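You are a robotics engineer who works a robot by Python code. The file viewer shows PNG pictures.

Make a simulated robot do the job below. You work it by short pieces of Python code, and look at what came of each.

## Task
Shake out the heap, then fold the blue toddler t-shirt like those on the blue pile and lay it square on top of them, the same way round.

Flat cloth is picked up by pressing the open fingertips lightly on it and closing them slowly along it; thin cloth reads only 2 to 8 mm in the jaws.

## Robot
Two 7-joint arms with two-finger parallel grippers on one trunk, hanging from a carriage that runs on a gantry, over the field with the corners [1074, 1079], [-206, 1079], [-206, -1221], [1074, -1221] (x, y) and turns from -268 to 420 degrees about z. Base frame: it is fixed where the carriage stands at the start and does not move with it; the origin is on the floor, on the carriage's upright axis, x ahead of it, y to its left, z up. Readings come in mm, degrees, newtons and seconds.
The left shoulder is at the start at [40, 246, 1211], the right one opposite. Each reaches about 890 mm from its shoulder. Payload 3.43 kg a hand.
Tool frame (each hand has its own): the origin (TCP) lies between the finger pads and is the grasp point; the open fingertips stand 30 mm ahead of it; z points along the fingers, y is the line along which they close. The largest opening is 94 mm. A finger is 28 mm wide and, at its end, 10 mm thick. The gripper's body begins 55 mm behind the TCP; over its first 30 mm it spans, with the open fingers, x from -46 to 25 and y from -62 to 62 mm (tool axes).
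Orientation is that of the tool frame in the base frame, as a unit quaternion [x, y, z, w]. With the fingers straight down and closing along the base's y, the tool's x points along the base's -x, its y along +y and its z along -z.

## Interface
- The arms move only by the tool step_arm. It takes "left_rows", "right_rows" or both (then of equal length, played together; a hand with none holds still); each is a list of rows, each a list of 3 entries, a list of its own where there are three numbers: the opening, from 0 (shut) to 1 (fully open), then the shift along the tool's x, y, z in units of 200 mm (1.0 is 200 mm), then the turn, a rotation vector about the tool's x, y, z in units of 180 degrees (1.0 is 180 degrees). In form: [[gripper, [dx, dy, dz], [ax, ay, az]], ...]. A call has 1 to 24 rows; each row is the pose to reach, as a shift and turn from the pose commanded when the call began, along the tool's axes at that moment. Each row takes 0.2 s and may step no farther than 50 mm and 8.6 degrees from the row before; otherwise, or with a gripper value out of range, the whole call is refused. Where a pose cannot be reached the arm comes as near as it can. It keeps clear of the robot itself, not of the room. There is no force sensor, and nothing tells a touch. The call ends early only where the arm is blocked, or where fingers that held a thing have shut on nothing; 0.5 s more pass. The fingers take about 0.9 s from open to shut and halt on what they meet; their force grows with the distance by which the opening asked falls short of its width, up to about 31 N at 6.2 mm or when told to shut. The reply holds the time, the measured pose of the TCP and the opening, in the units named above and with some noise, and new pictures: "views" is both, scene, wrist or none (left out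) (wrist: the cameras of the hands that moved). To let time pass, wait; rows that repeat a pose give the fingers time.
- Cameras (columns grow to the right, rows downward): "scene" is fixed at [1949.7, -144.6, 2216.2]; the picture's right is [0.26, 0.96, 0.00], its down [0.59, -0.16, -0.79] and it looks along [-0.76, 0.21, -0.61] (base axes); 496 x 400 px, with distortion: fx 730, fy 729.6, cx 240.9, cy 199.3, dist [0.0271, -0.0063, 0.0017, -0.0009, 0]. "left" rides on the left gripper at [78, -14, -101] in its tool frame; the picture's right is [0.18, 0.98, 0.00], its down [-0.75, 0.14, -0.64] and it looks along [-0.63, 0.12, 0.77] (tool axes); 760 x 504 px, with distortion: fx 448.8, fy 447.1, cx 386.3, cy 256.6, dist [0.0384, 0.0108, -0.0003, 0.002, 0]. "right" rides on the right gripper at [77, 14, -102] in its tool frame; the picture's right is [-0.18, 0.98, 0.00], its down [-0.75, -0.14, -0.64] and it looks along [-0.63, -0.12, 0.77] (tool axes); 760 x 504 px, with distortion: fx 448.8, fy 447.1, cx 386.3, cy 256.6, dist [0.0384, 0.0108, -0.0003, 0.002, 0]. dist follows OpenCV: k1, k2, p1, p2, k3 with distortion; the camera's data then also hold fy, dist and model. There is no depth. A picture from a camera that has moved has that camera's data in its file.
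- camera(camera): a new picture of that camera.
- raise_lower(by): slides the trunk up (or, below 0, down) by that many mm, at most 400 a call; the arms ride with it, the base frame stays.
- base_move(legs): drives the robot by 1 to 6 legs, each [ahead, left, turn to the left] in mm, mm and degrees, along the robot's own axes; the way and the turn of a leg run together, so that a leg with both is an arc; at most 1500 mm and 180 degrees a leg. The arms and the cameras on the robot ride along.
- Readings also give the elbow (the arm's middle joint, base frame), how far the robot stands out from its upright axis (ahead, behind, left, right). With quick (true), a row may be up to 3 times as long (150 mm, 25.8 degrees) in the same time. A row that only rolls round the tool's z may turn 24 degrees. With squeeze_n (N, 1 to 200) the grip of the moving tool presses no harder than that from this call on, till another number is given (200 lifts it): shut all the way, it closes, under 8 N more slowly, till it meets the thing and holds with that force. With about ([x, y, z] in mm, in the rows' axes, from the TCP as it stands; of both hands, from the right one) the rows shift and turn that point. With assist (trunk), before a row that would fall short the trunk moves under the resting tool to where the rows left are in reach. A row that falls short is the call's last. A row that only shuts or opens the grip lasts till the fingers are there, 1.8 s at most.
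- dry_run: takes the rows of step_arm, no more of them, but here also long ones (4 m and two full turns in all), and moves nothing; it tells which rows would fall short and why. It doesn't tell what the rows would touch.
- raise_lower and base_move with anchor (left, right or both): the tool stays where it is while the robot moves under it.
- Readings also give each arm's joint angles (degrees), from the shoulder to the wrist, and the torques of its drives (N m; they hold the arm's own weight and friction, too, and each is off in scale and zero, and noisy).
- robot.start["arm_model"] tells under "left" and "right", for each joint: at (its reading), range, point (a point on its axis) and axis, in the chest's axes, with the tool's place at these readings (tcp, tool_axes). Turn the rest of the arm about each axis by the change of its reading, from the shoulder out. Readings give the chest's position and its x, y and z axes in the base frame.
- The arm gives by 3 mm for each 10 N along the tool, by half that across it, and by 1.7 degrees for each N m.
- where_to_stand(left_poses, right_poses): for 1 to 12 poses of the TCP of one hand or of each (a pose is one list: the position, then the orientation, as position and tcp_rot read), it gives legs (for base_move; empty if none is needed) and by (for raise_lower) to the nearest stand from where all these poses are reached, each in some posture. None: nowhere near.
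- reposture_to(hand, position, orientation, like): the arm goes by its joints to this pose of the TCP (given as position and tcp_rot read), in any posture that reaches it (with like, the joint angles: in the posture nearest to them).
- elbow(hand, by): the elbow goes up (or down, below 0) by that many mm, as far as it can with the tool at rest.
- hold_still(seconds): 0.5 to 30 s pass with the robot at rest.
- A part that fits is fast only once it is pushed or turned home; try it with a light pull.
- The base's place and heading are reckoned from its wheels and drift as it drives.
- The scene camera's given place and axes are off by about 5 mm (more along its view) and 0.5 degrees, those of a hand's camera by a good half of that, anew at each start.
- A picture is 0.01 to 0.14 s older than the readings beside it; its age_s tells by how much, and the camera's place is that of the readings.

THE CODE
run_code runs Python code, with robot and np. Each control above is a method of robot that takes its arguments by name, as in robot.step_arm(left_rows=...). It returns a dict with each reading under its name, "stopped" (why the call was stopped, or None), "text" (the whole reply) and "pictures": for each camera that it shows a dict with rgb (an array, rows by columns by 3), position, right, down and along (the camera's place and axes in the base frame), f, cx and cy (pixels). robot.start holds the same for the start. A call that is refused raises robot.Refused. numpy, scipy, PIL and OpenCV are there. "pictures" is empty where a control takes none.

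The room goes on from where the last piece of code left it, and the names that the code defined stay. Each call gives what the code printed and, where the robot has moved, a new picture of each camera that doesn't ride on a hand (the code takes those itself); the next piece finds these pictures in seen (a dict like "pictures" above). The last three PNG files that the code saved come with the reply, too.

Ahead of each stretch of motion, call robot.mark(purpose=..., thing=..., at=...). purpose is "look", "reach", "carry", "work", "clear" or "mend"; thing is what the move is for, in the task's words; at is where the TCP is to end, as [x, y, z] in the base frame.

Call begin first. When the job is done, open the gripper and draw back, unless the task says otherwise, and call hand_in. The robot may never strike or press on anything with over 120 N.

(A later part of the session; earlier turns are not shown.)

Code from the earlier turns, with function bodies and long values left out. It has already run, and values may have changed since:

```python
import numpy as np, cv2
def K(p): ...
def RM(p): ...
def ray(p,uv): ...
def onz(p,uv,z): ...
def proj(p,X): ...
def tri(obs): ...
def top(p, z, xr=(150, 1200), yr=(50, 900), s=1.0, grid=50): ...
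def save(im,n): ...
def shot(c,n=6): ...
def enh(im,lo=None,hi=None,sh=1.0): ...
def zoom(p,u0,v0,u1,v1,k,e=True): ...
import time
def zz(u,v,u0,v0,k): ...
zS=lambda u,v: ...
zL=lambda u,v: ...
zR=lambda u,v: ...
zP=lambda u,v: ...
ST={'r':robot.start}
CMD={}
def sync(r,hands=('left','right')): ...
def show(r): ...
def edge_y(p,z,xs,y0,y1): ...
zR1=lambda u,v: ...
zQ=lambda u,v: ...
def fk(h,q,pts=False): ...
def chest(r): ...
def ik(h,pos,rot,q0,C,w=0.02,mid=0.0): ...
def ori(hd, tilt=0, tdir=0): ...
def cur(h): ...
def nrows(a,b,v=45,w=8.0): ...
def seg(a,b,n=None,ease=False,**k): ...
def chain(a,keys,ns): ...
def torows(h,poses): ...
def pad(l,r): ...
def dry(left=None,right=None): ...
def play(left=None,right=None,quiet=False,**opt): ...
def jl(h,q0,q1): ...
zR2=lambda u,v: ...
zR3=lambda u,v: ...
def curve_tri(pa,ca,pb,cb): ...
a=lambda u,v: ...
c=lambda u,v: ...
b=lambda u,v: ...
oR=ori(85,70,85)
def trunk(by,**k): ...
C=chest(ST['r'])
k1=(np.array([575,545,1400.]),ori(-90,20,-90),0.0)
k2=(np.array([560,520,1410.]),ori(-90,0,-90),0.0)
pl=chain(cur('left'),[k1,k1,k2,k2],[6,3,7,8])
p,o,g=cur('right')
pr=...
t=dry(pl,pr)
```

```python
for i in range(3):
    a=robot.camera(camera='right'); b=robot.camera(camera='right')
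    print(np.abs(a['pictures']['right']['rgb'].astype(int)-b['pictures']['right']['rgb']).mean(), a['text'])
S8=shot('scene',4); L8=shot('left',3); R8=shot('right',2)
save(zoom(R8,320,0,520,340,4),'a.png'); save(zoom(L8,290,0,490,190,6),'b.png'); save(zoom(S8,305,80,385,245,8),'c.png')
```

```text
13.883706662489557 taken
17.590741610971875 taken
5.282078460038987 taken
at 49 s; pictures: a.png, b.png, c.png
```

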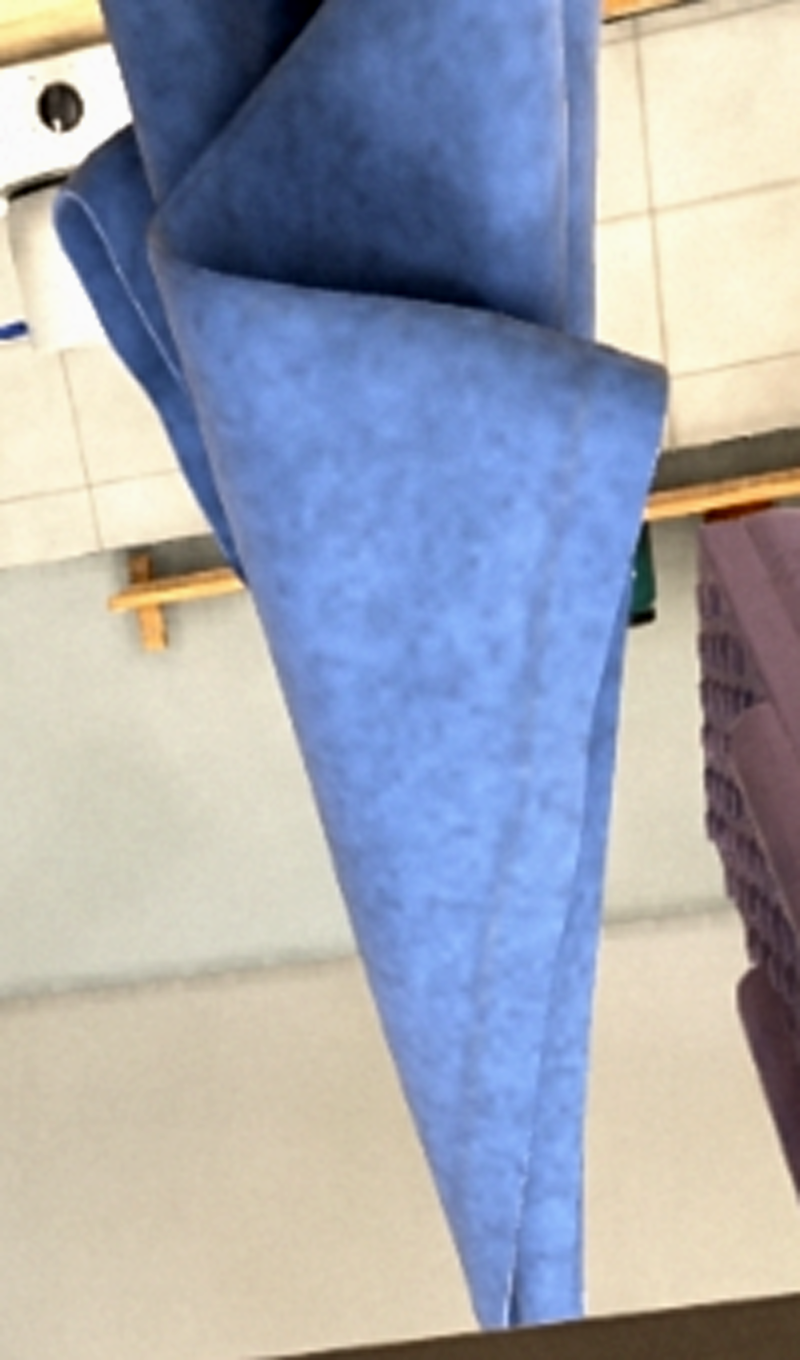

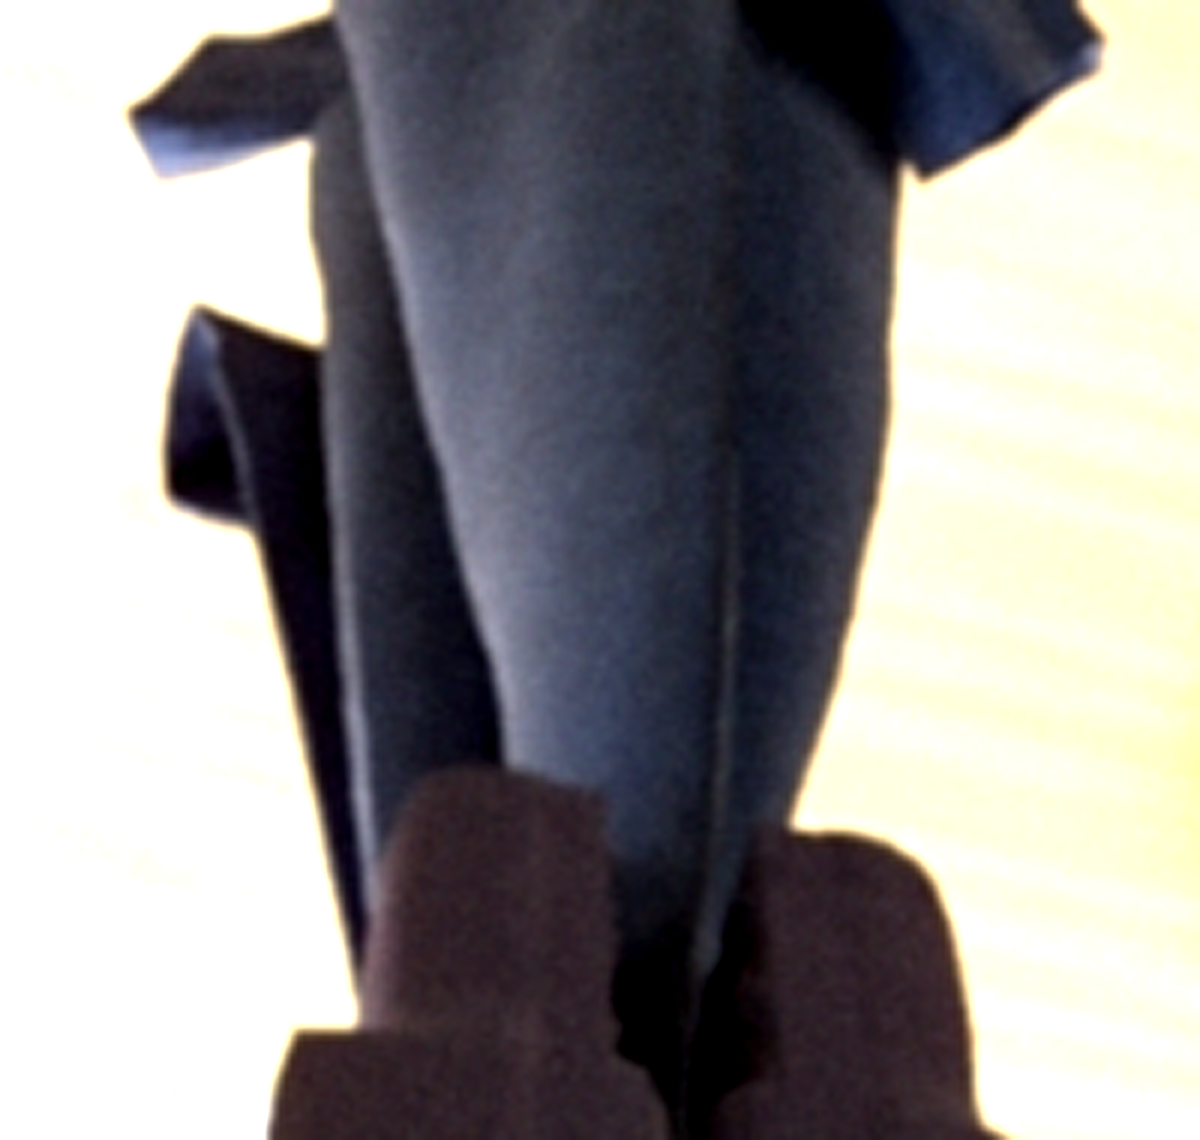

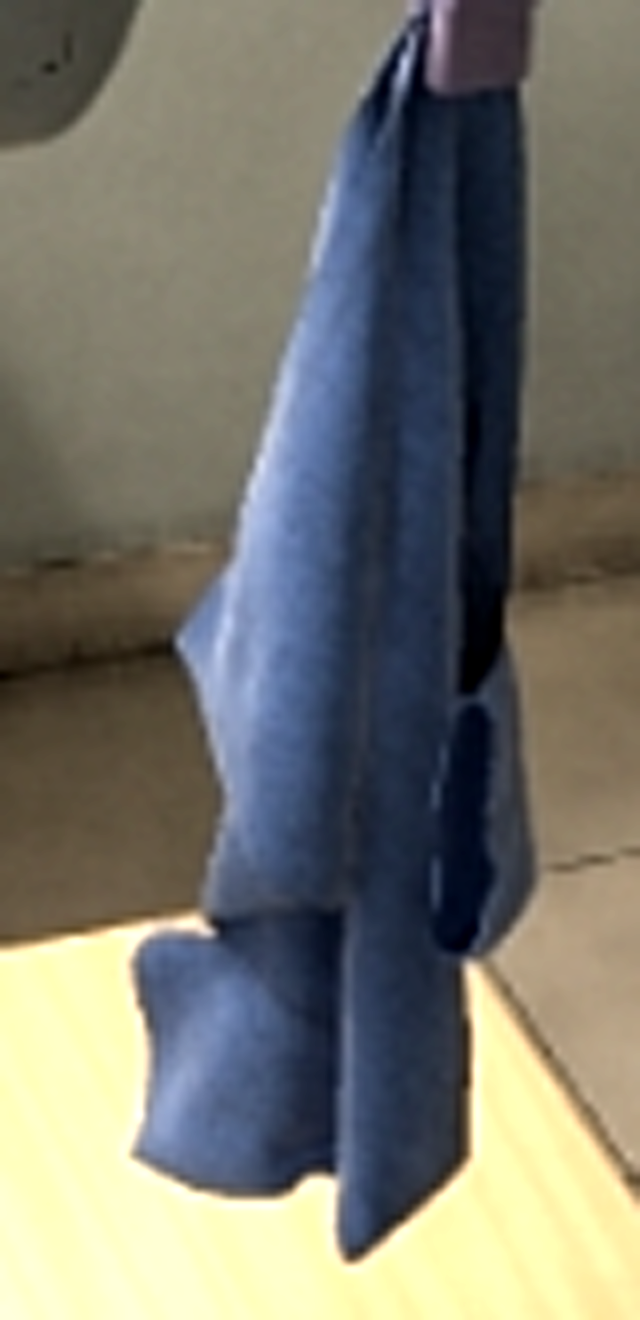

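```python
a=lambda u,v: zz(u,v,320,0,4); b=lambda u,v: zz(u,v,290,0,6); c=lambda u,v: zz(u,v,305,80,8)
for uv in [(170,495),(200,310)]:
    print(tri([(R8,a(668,368)),(L8,b(*uv))]))
print(tri([(R8,a(668,368)),(S8,c(175,642))]))
print('seam'); curve_tri(R8,[a(580,340),a(480,312),a(300,285),a(160,255)],S8,[c(*x) for x in [(175,642),(215,740),(225,790),(290,880),(345,905)]])
print('seam'); curve_tri(R8,[a(620,352),a(580,340)],L8,[b(*x) for x in [(170,495),(250,525),(400,570)]])
```

```text
(array([ 511.3,  466.1, 1150.4]), [np.float64(4.075556609270537), np.float64(4.075556609270414)])
(array([ 511.5,  489.5, 1150.9]), [np.float64(5.55891011090713), np.float64(5.558910110907138)])
(array([ 510. ,  475.1, 1146.8]), [np.float64(5.346987576809906), np.float64(5.346987576809976)])
seam
[ 521.1  473.8 1144. ] 0.2 4
[ 537.7  474.8 1136.3] 0.2 23
[ 568.1  472.3 1126.3] 0.0 72
[ 593.1  478.1 1116.8] 0.0 105
seam
[ 515.   465.2 1146.8] 0.1 0
[ 521.3  462.9 1143.8] 0.0 23
at 49 s; pictures: none, as the robot has not moved
```

```python
kL=(np.array([530,510,1410.]),ori(0),0.0)
pl=seg(cur('left'),kL,15,ease=True)
oR=ori(90,70,90); z=oR.as_matrix()[:,2]; Ap=np.array([576,461,1149.])
kR=(Ap-105*z,oR,0.6); pr=seg(cur('right'),kR,15)
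t=dry(pl,pr)
if 'every row' in t:
    robot.mark(purpose='reach',thing='blue toddler t-shirt (second hem corner)',at=kR[0].round().tolist())
    play(pl,pr)
    time.sleep(2.5)
    S9=shot('scene',4); L9=shot('left',3); R9=shot('right',2)
    save(zoom(S9,240,60,400,260,6,False),'a.png'); save(L9['rgb'],'b.png'); save(R9['rgb'],'c.png')
```

```text
every row is in reach
stopped: None t 52.5 base [101.0, 424.8, -0.2] chest [99.6, 428.1, 1300.5]
left [529.7, 510.7, 1410.0] err [-0.3  0.7  0. ] 0.2 w 4.9 q [160.2, 5.7, -129.2, 85.0, -79.1, 70.8, 149.7] el [273.0, 684.0, 1613.0]
right [575.5, 362.6, 1184.9] err [-0.5  0.3 -0. ] 0.2 w 56.7 q [106.1, 55.6, -115.2, 113.0, -7.3, 33.2, 80.9] el [349.0, -82.0, 1347.0]
at 53 s; pictures: scene, a.png, b.png, c.png
```

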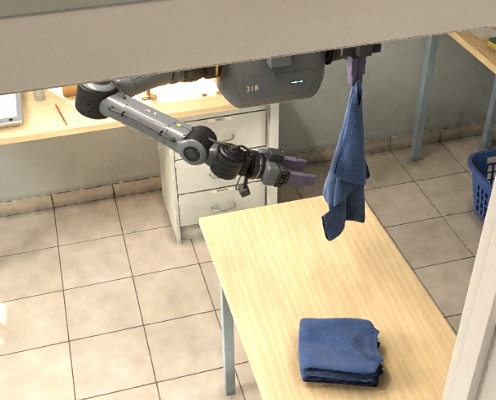

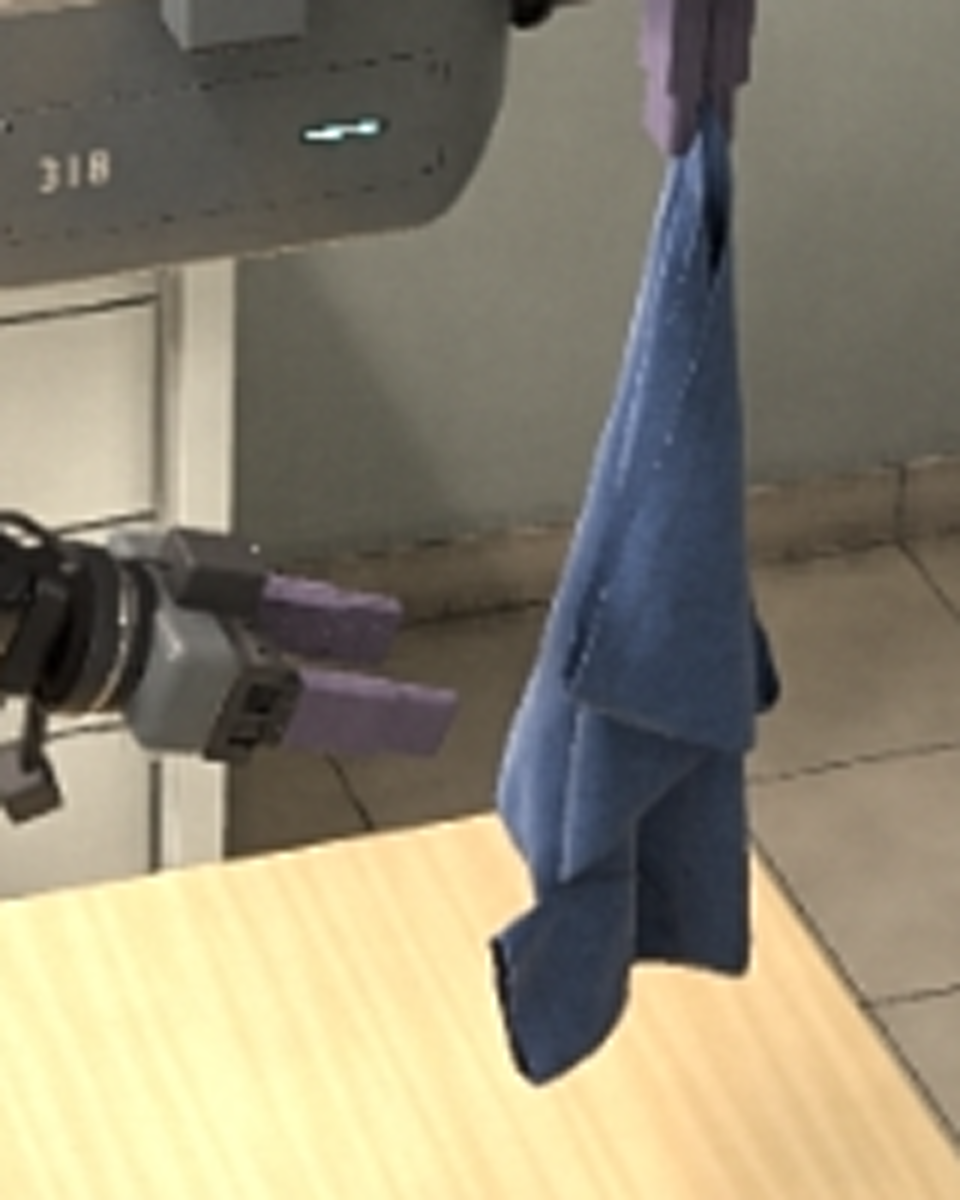

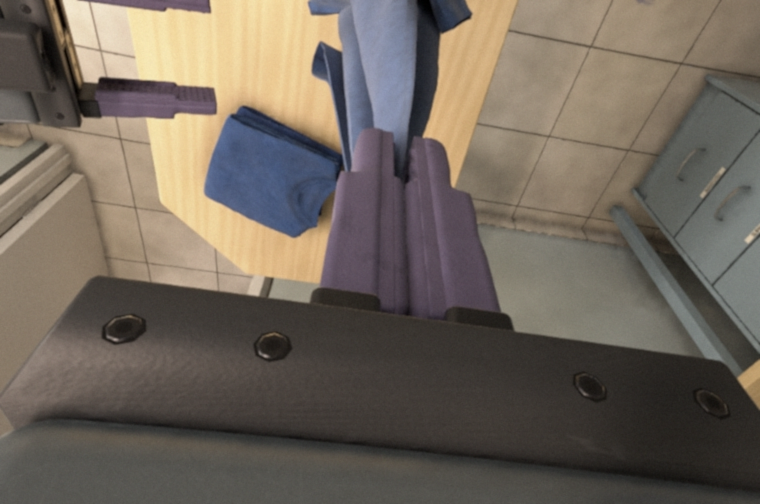

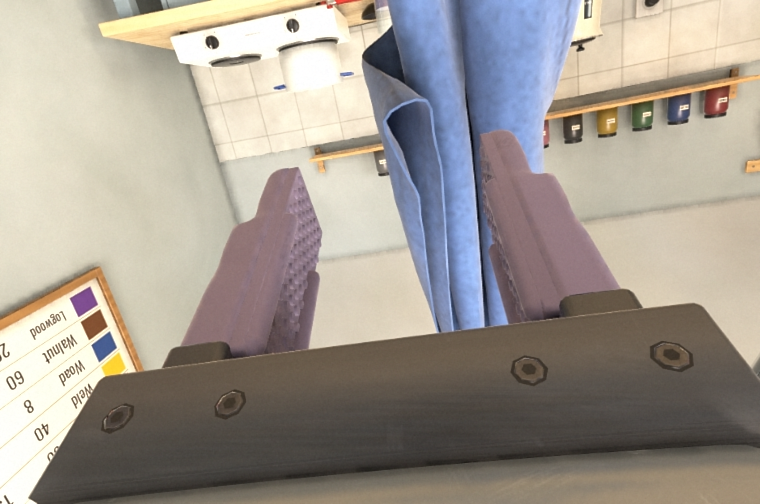

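```python
print(tri([(R9,(386,118)),(L9,(313,73))]),tri([(R9,(428,100)),(L9,(320,42))]))
print(tri([(R9,(386,118)),(S9,zz(578,706,240,60,6))]),tri([(R9,(363,55)),(S9,zz(752,750,240,60,6))]))
print('hem'); curve_tri(R9,[(437,150),(443,200),(447,260),(452,320)],L9,[(320,42),(326,60),(334,100),(342,150),(345,172)])
save(zoom(R9,340,0,520,250,5),'a.png')
```

```text
(array([ 575.7,  461.1, 1156. ]), [np.float64(0.5241515566142776), np.float64(0.5241515566142056)]) (array([ 554.8,  464.2, 1151.5]), [np.float64(1.0837237354966953), np.float64(1.0837237354966593)])
(array([ 583.2,  472.4, 1148.9]), [np.float64(9.933171049602327), np.float64(9.93317104960226)]) (array([ 594.6,  550.6, 1115. ]), [np.float64(6.646037557328412), np.float64(6.646037557328253)])
hem
[ 554.5  470.  1175.8] 0.0 28
[ 554.7  475.1 1202.6] 0.1 49
[ 556.8  482.1 1239.2] 0.1 74
[ 558.5  489.1 1281.5] 0.0 103
at 53 s; pictures: a.png
```

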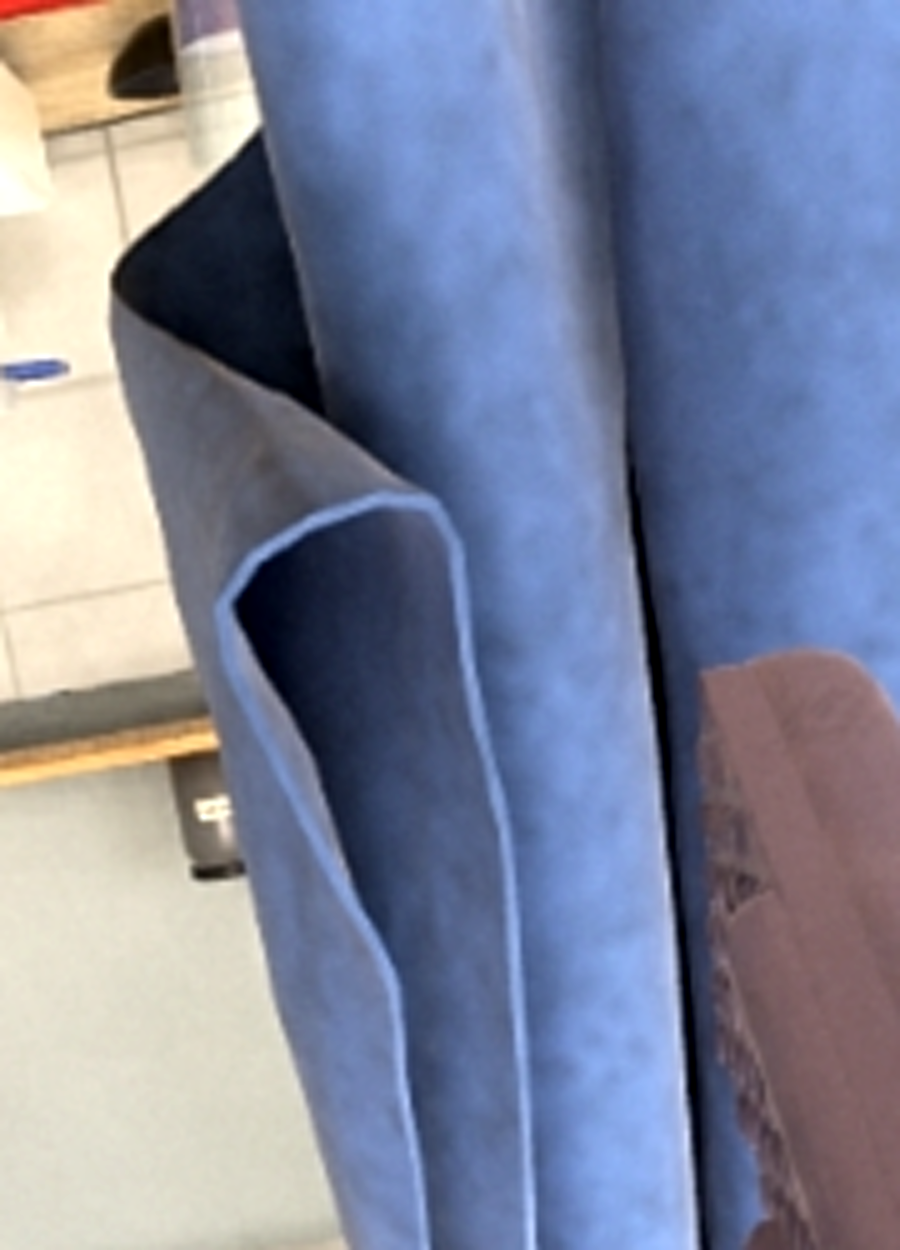

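```python
oR=ori(81,72,81); z=oR.as_matrix()[:,2]; tip=np.array([570,490,1161.]); tcp=tip-30*z
pr=chain(cur('right'),[(tcp-48*z,oR,0.43),(tcp,oR,0.43)],[3,3])
t=dry(None,pr)
if 'every row' in t:
    robot.mark(purpose='reach',thing='blue toddler t-shirt (second hem corner)',at=tcp.round().tolist())
    play(None,pr)
    L10=shot('left',2); R10=shot('right',2); save(L10['rgb'],'b.png'); save(R10['rgb'],'c.png')
```

```text
every row is in reach
stopped: None t 55.0 base [101.0, 424.8, -0.2] chest [99.6, 428.1, 1299.0]
left [529.8, 510.6, 1410.1] err [-0.2  0.6  0.1] 0.4 w 4.9 q [160.4, 5.4, -129.5, 84.7, -79.2, 71.2, 149.3] el [272.0, 682.0, 1612.0]
right [565.5, 462.2, 1169.7] err [-0.   0.4 -0.6] 0.1 w 40.6 q [100.6, 44.4, -112.7, 117.7, -1.2, 8.6, 86.9] el [400.0, -34.0, 1335.0]
at 55 s; pictures: scene, b.png, c.png
```

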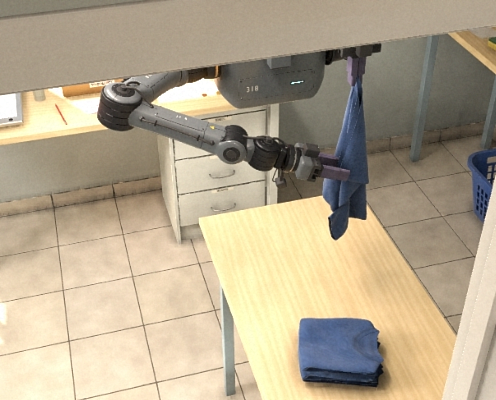

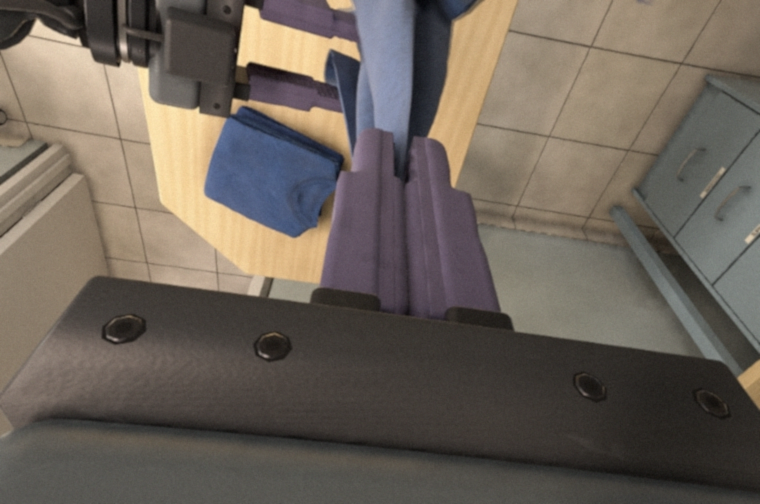

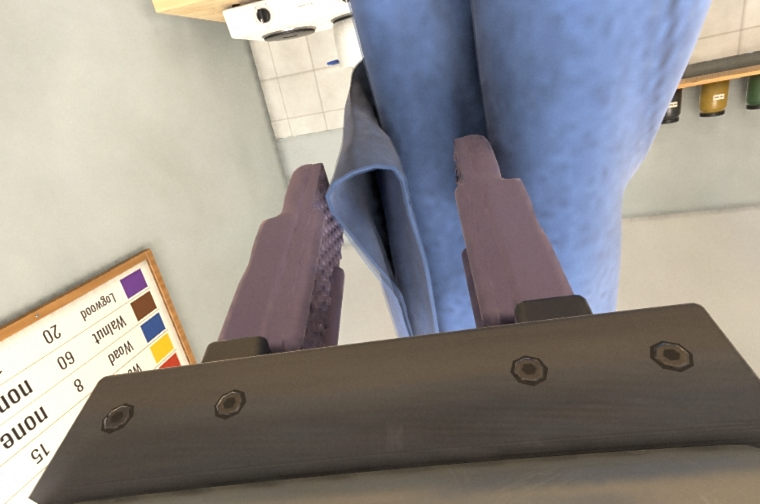

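```python
p,o,g=cur('right')
play(right=[(p,o,0.3),(p,o,0.15),(p,o,0.0),(p,o,0.0)])
L10=shot('left',2); R10=shot('right',2); save(L10['rgb'],'b.png'); save(zoom(R10,280,0,560,340,3),'c.png')
```

```text
stopped: None t 59.2 base [101.0, 424.8, -0.2] chest [99.6, 428.2, 1299.0]
left [529.8, 510.7, 1410.1] err [-0.2  0.7  0.1] 0.4 w 4.9 q [160.4, 5.4, -129.5, 84.7, -79.2, 71.2, 149.3] el [272.0, 682.0, 1612.0]
right [565.2, 462.0, 1170.2] err [-0.3  0.2 -0.1] 0.1 w 3.8 q [100.6, 44.4, -112.6, 117.7, -1.3, 8.7, 86.9] el [399.0, -35.0, 1335.0]
at 59 s; pictures: scene, b.png, c.png
```

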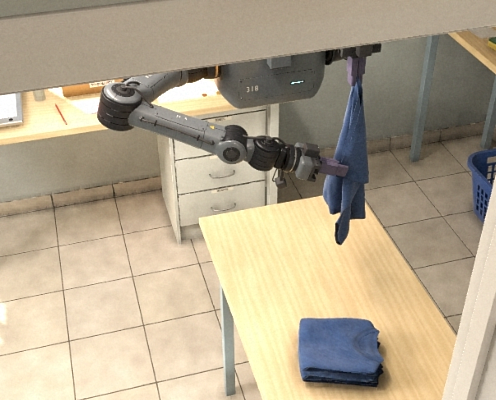

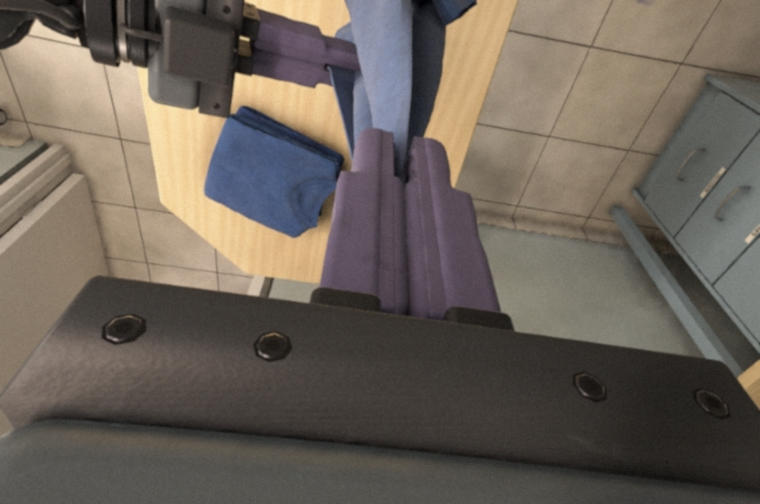

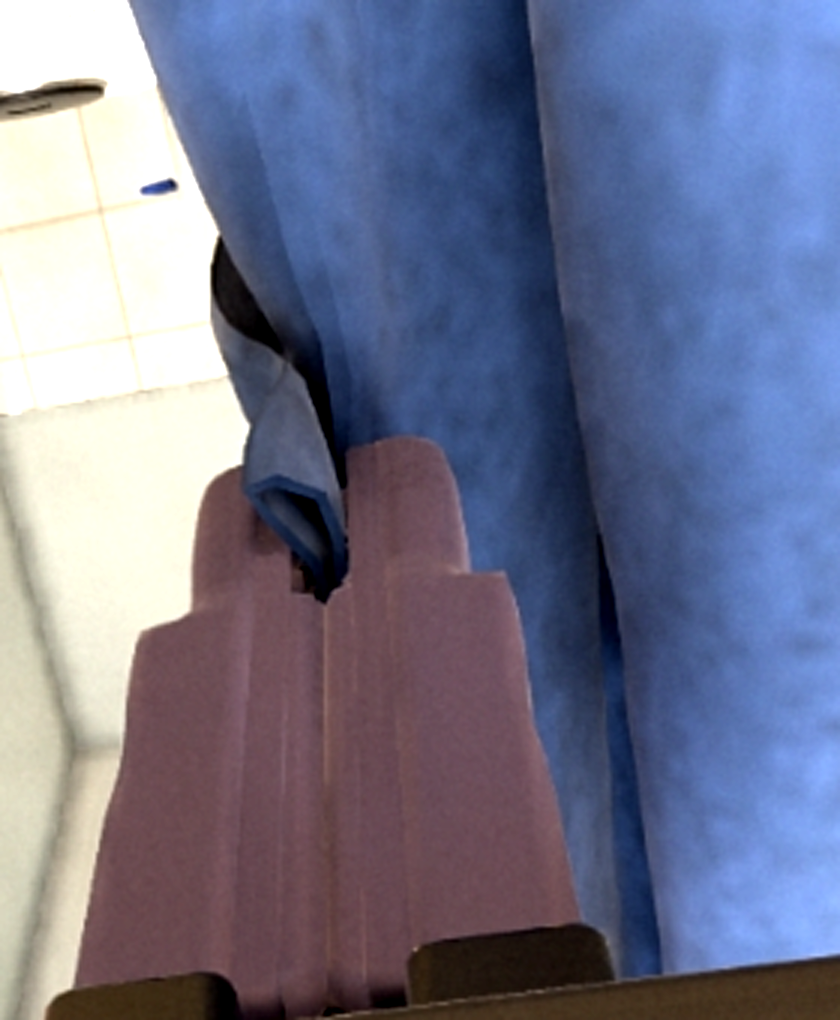

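```python
def tipof(P_,d=20): return P_[0]+d*P_[1].as_matrix()[:,2]
l0=cur('left'); r0=cur('right')
lE=(np.array([520,556,1320.]),ori(-90),0.0); rE=(np.array([520,322,1320.]),ori(90),0.0)
n=16; sl=seg(l0,lE,n); sr=seg(r0,rE,n); pl=[];pr=[]
d0=tipof(r0)-tipof(l0); d1=tipof(rE)-tipof(lE); print(np.linalg.norm(d0))
for i in range(n):
    t=(i+1)/n; d=d0*(1-t)+d1*t; d=d/np.linalg.norm(d)*(np.linalg.norm(d0)*(1-t)+np.linalg.norm(d1)*t-14*np.sin(np.pi*t)-8*np.sin(np.pi*min(1,2*t)))
    pl.append(sl[i]); pr.append((tipof(sl[i])+d-20*sr[i][1].as_matrix()[:,2],sr[i][1],0.0))
t=dry(pl,pr)
if 'every row' in t:
    robot.mark(purpose='work',thing='blue toddler t-shirt (spread by the hem)',at=rE[0].tolist())
    play(pl,pr); time.sleep(2)
    S11=shot('scene',4); L11=shot('left',3); R11=shot('right',2)
    save(zoom(S11,240,70,420,280,6),'a.png'); save(L11['rgb'],'b.png'); save(R11['rgb'],'c.png')
```

```text
231.04635622497878
every row is in reach
stopped: None t 63.0 base [101.0, 424.7, -0.2] chest [99.6, 428.1, 1299.7]
left [519.9, 556.4, 1319.9] err [-0.1  0.4 -0.1] 0.2 w 2.8 q [154.9, 21.0, -125.1, 105.4, -68.9, 55.2, 75.8] el [294.0, 772.0, 1587.0]
right [519.7, 322.2, 1319.7] err [-0.3  0.2 -0.3] 0.2 w 3.8 q [154.0, 18.4, -123.5, 104.1, -67.8, 55.5, 78.6] el [300.0, 100.0, 1588.0]
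at 64 s; pictures: scene, a.png, b.png, c.png
```

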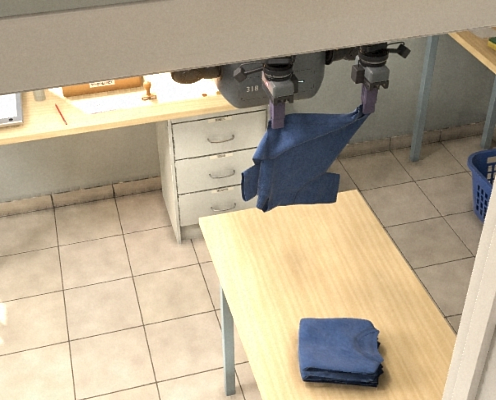

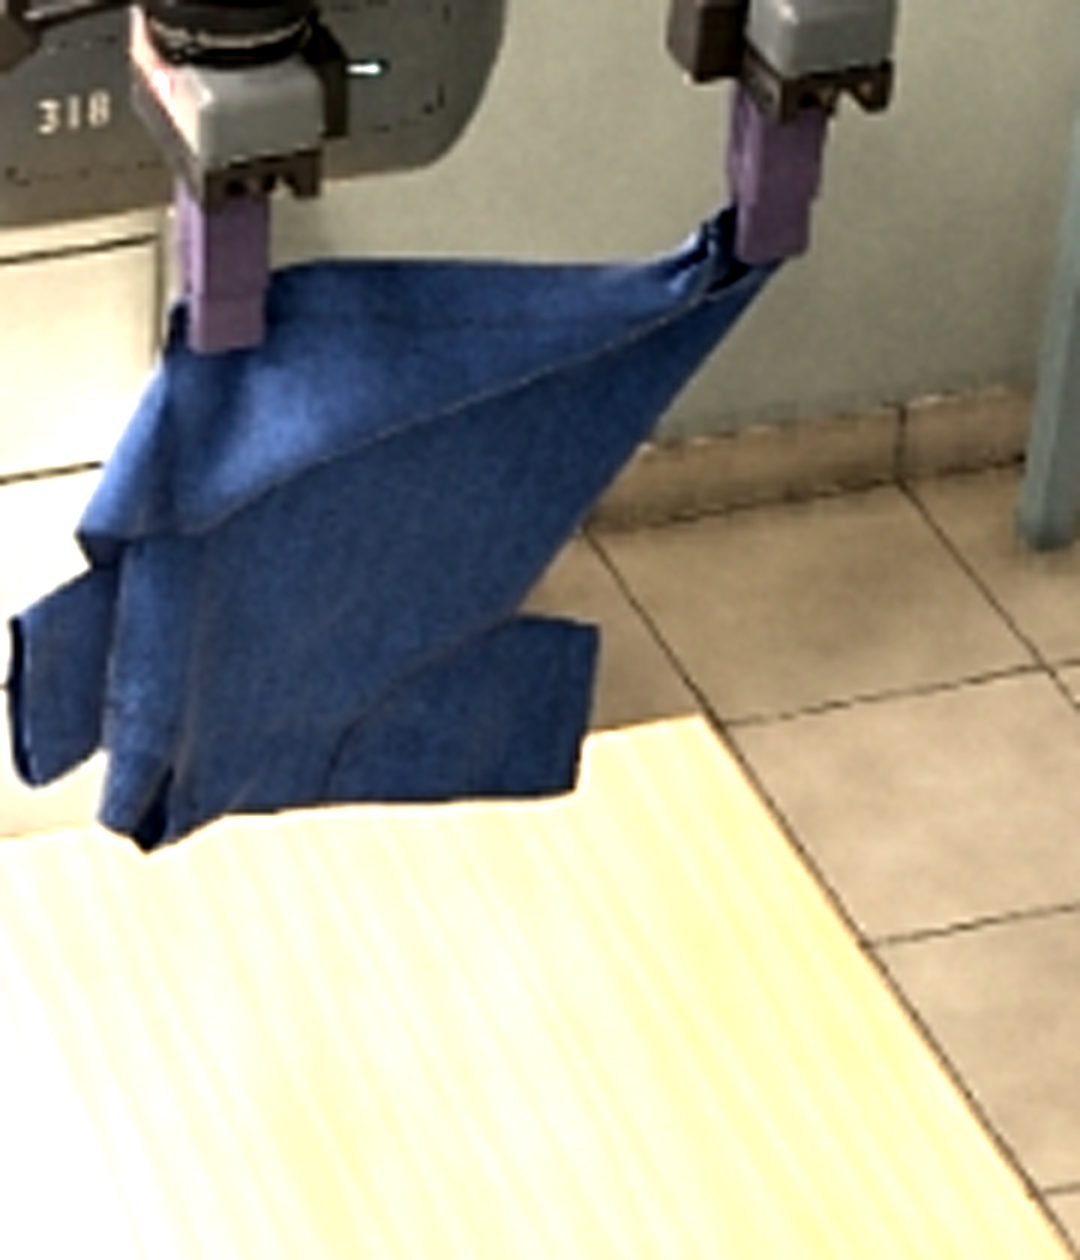

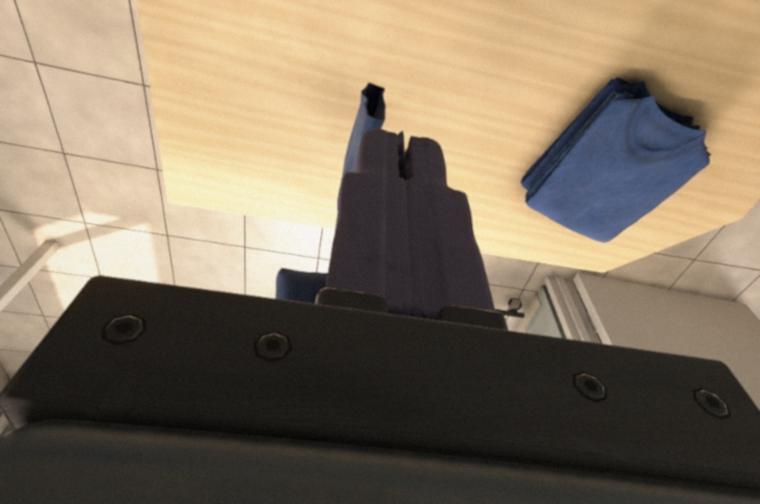

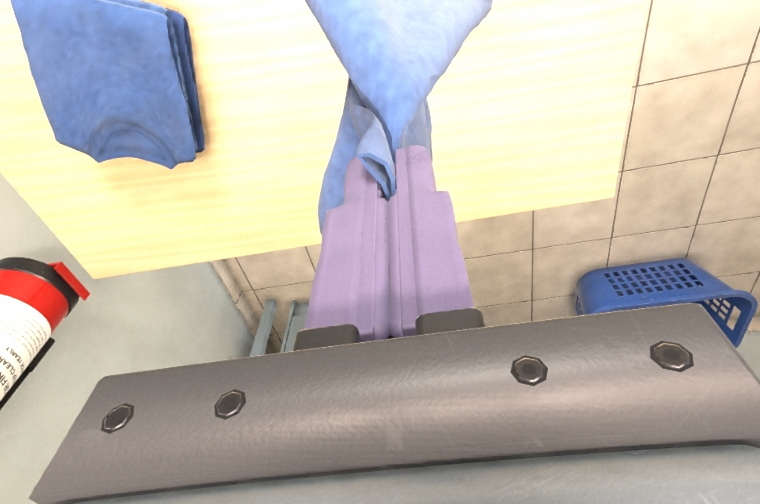

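```python
save(np.hstack([zoom(L11,330,70,470,210,6),zoom(R11,320,80,460,220,6)]),'a.png')
S11=shot('scene',12); save(zoom(S11,235,95,385,220,10),'b.png')
print(ST['r']['left_joint torques'],ST['r']['right_joint torques'])
```

```text
[14.99, 1.52, 5.2, -7.31, -0.27, 0.16, 0.11] [14.11, 1.59, 6.02, -7.51, 0.27, -0.09, -0.13]
at 64 s; pictures: a.png, b.png
```

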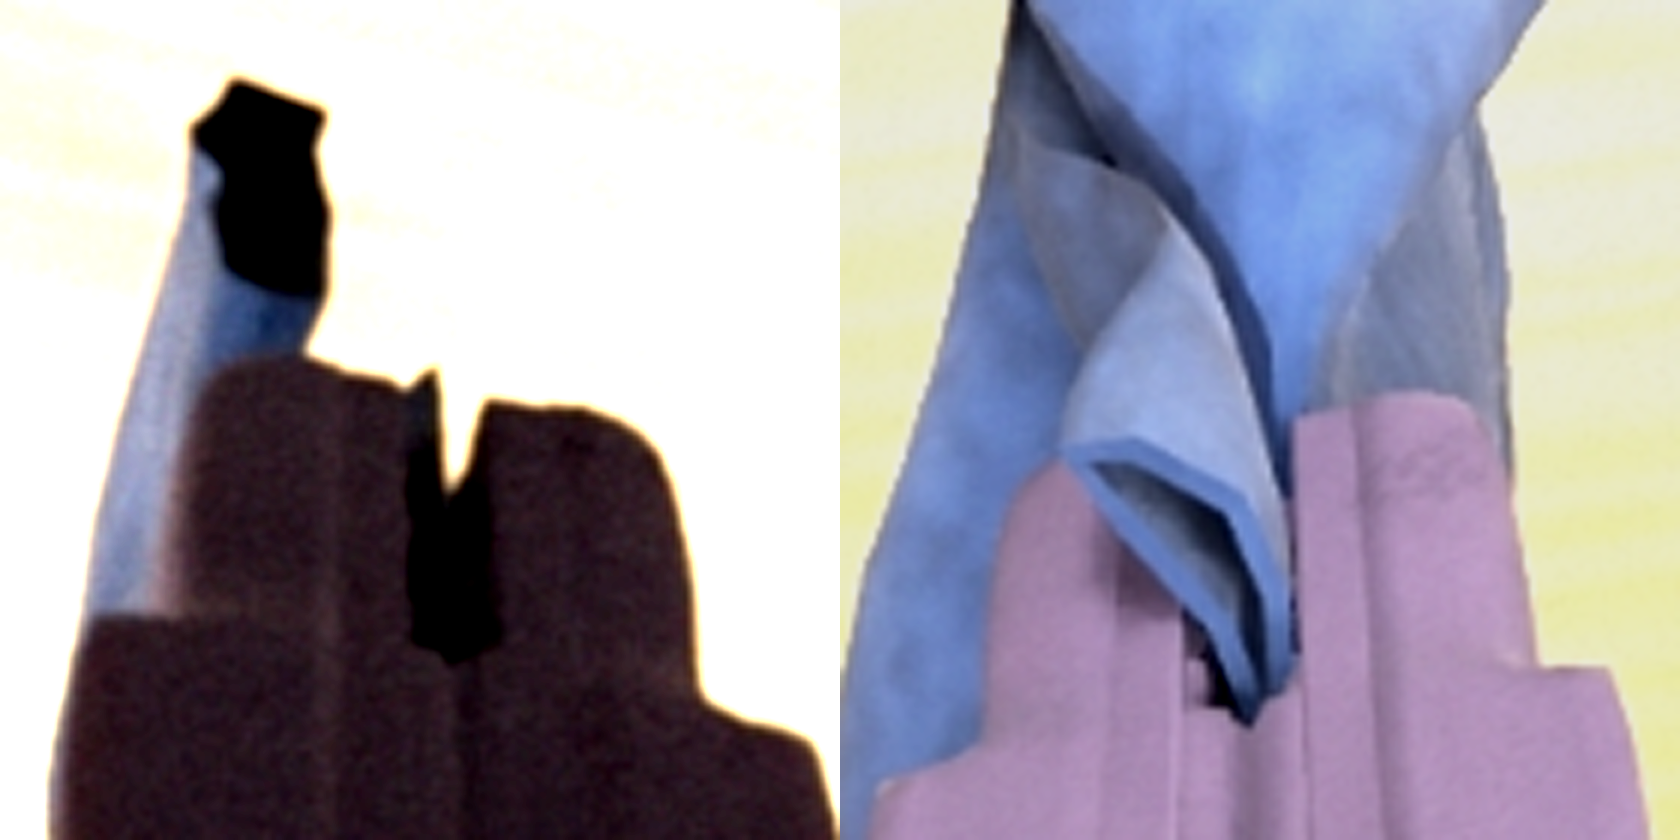

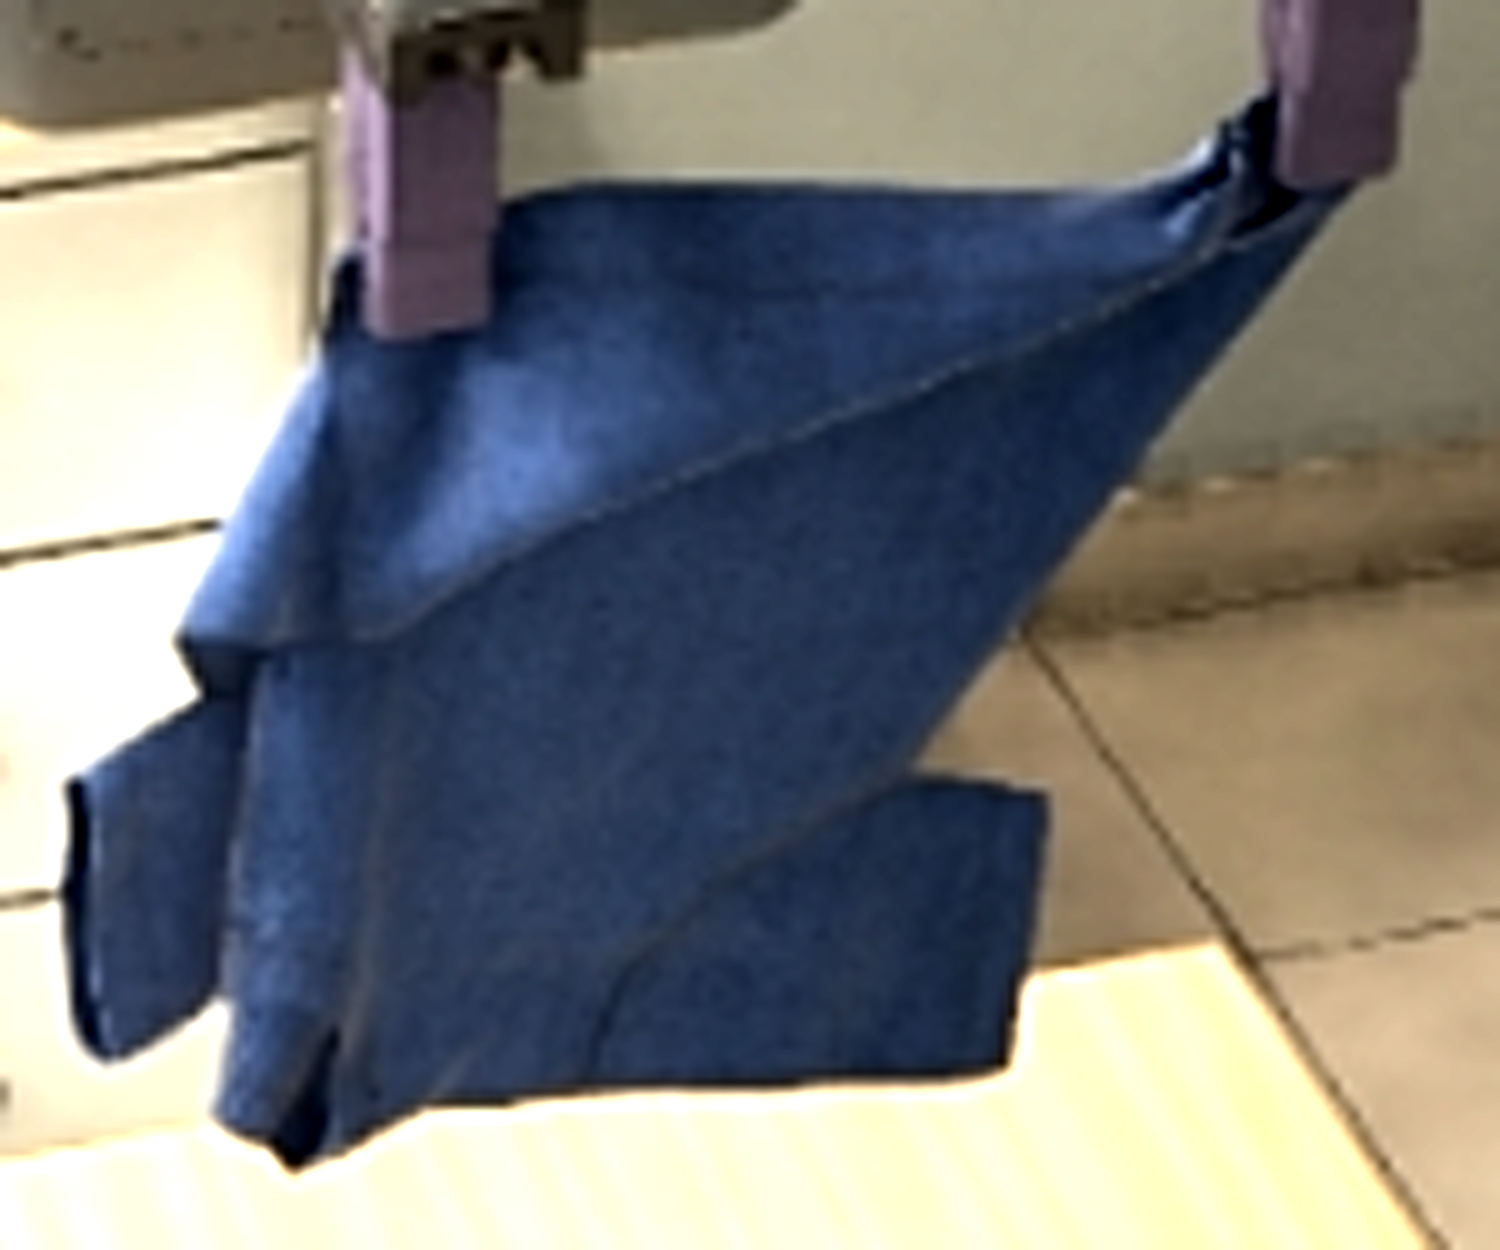

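```python
p,o,g=cur('right'); e=(p+np.array([0,-13,6.]),o,0.0)
robot.mark(purpose='mend',thing='blue toddler t-shirt (free the nipped fold)',at=e[0].tolist())
play(right=seg(cur('right'),e,4)+[e],squeeze_n=2)
time.sleep(1)
S12=shot('scene',6); L12=shot('left',2); R12=shot('right',2)
save(np.hstack([zoom(L12,330,70,470,210,6,False),zoom(R12,320,80,460,220,6)]),'a.png'); save(zoom(S12,225,95,395,240,8),'b.png')
```

```text
stopped: None t 64.9 base [101.0, 424.8, -0.2] chest [99.6, 428.1, 1299.7]
left [519.9, 556.2, 1320.2] err [-0.1  0.2  0.2] 0.2 w 2.8 q [154.9, 21.1, -125.1, 105.4, -68.9, 55.2, 76.0] el [294.0, 772.0, 1587.0]
right [519.9, 309.8, 1325.7] err [-0.1  0.8 -0.3] 0.3 w 5.6 q [155.1, 19.6, -124.6, 104.2, -68.6, 56.1, 76.1] el [294.0, 93.0, 1590.0]
at 66 s; pictures: scene, a.png, b.png
```

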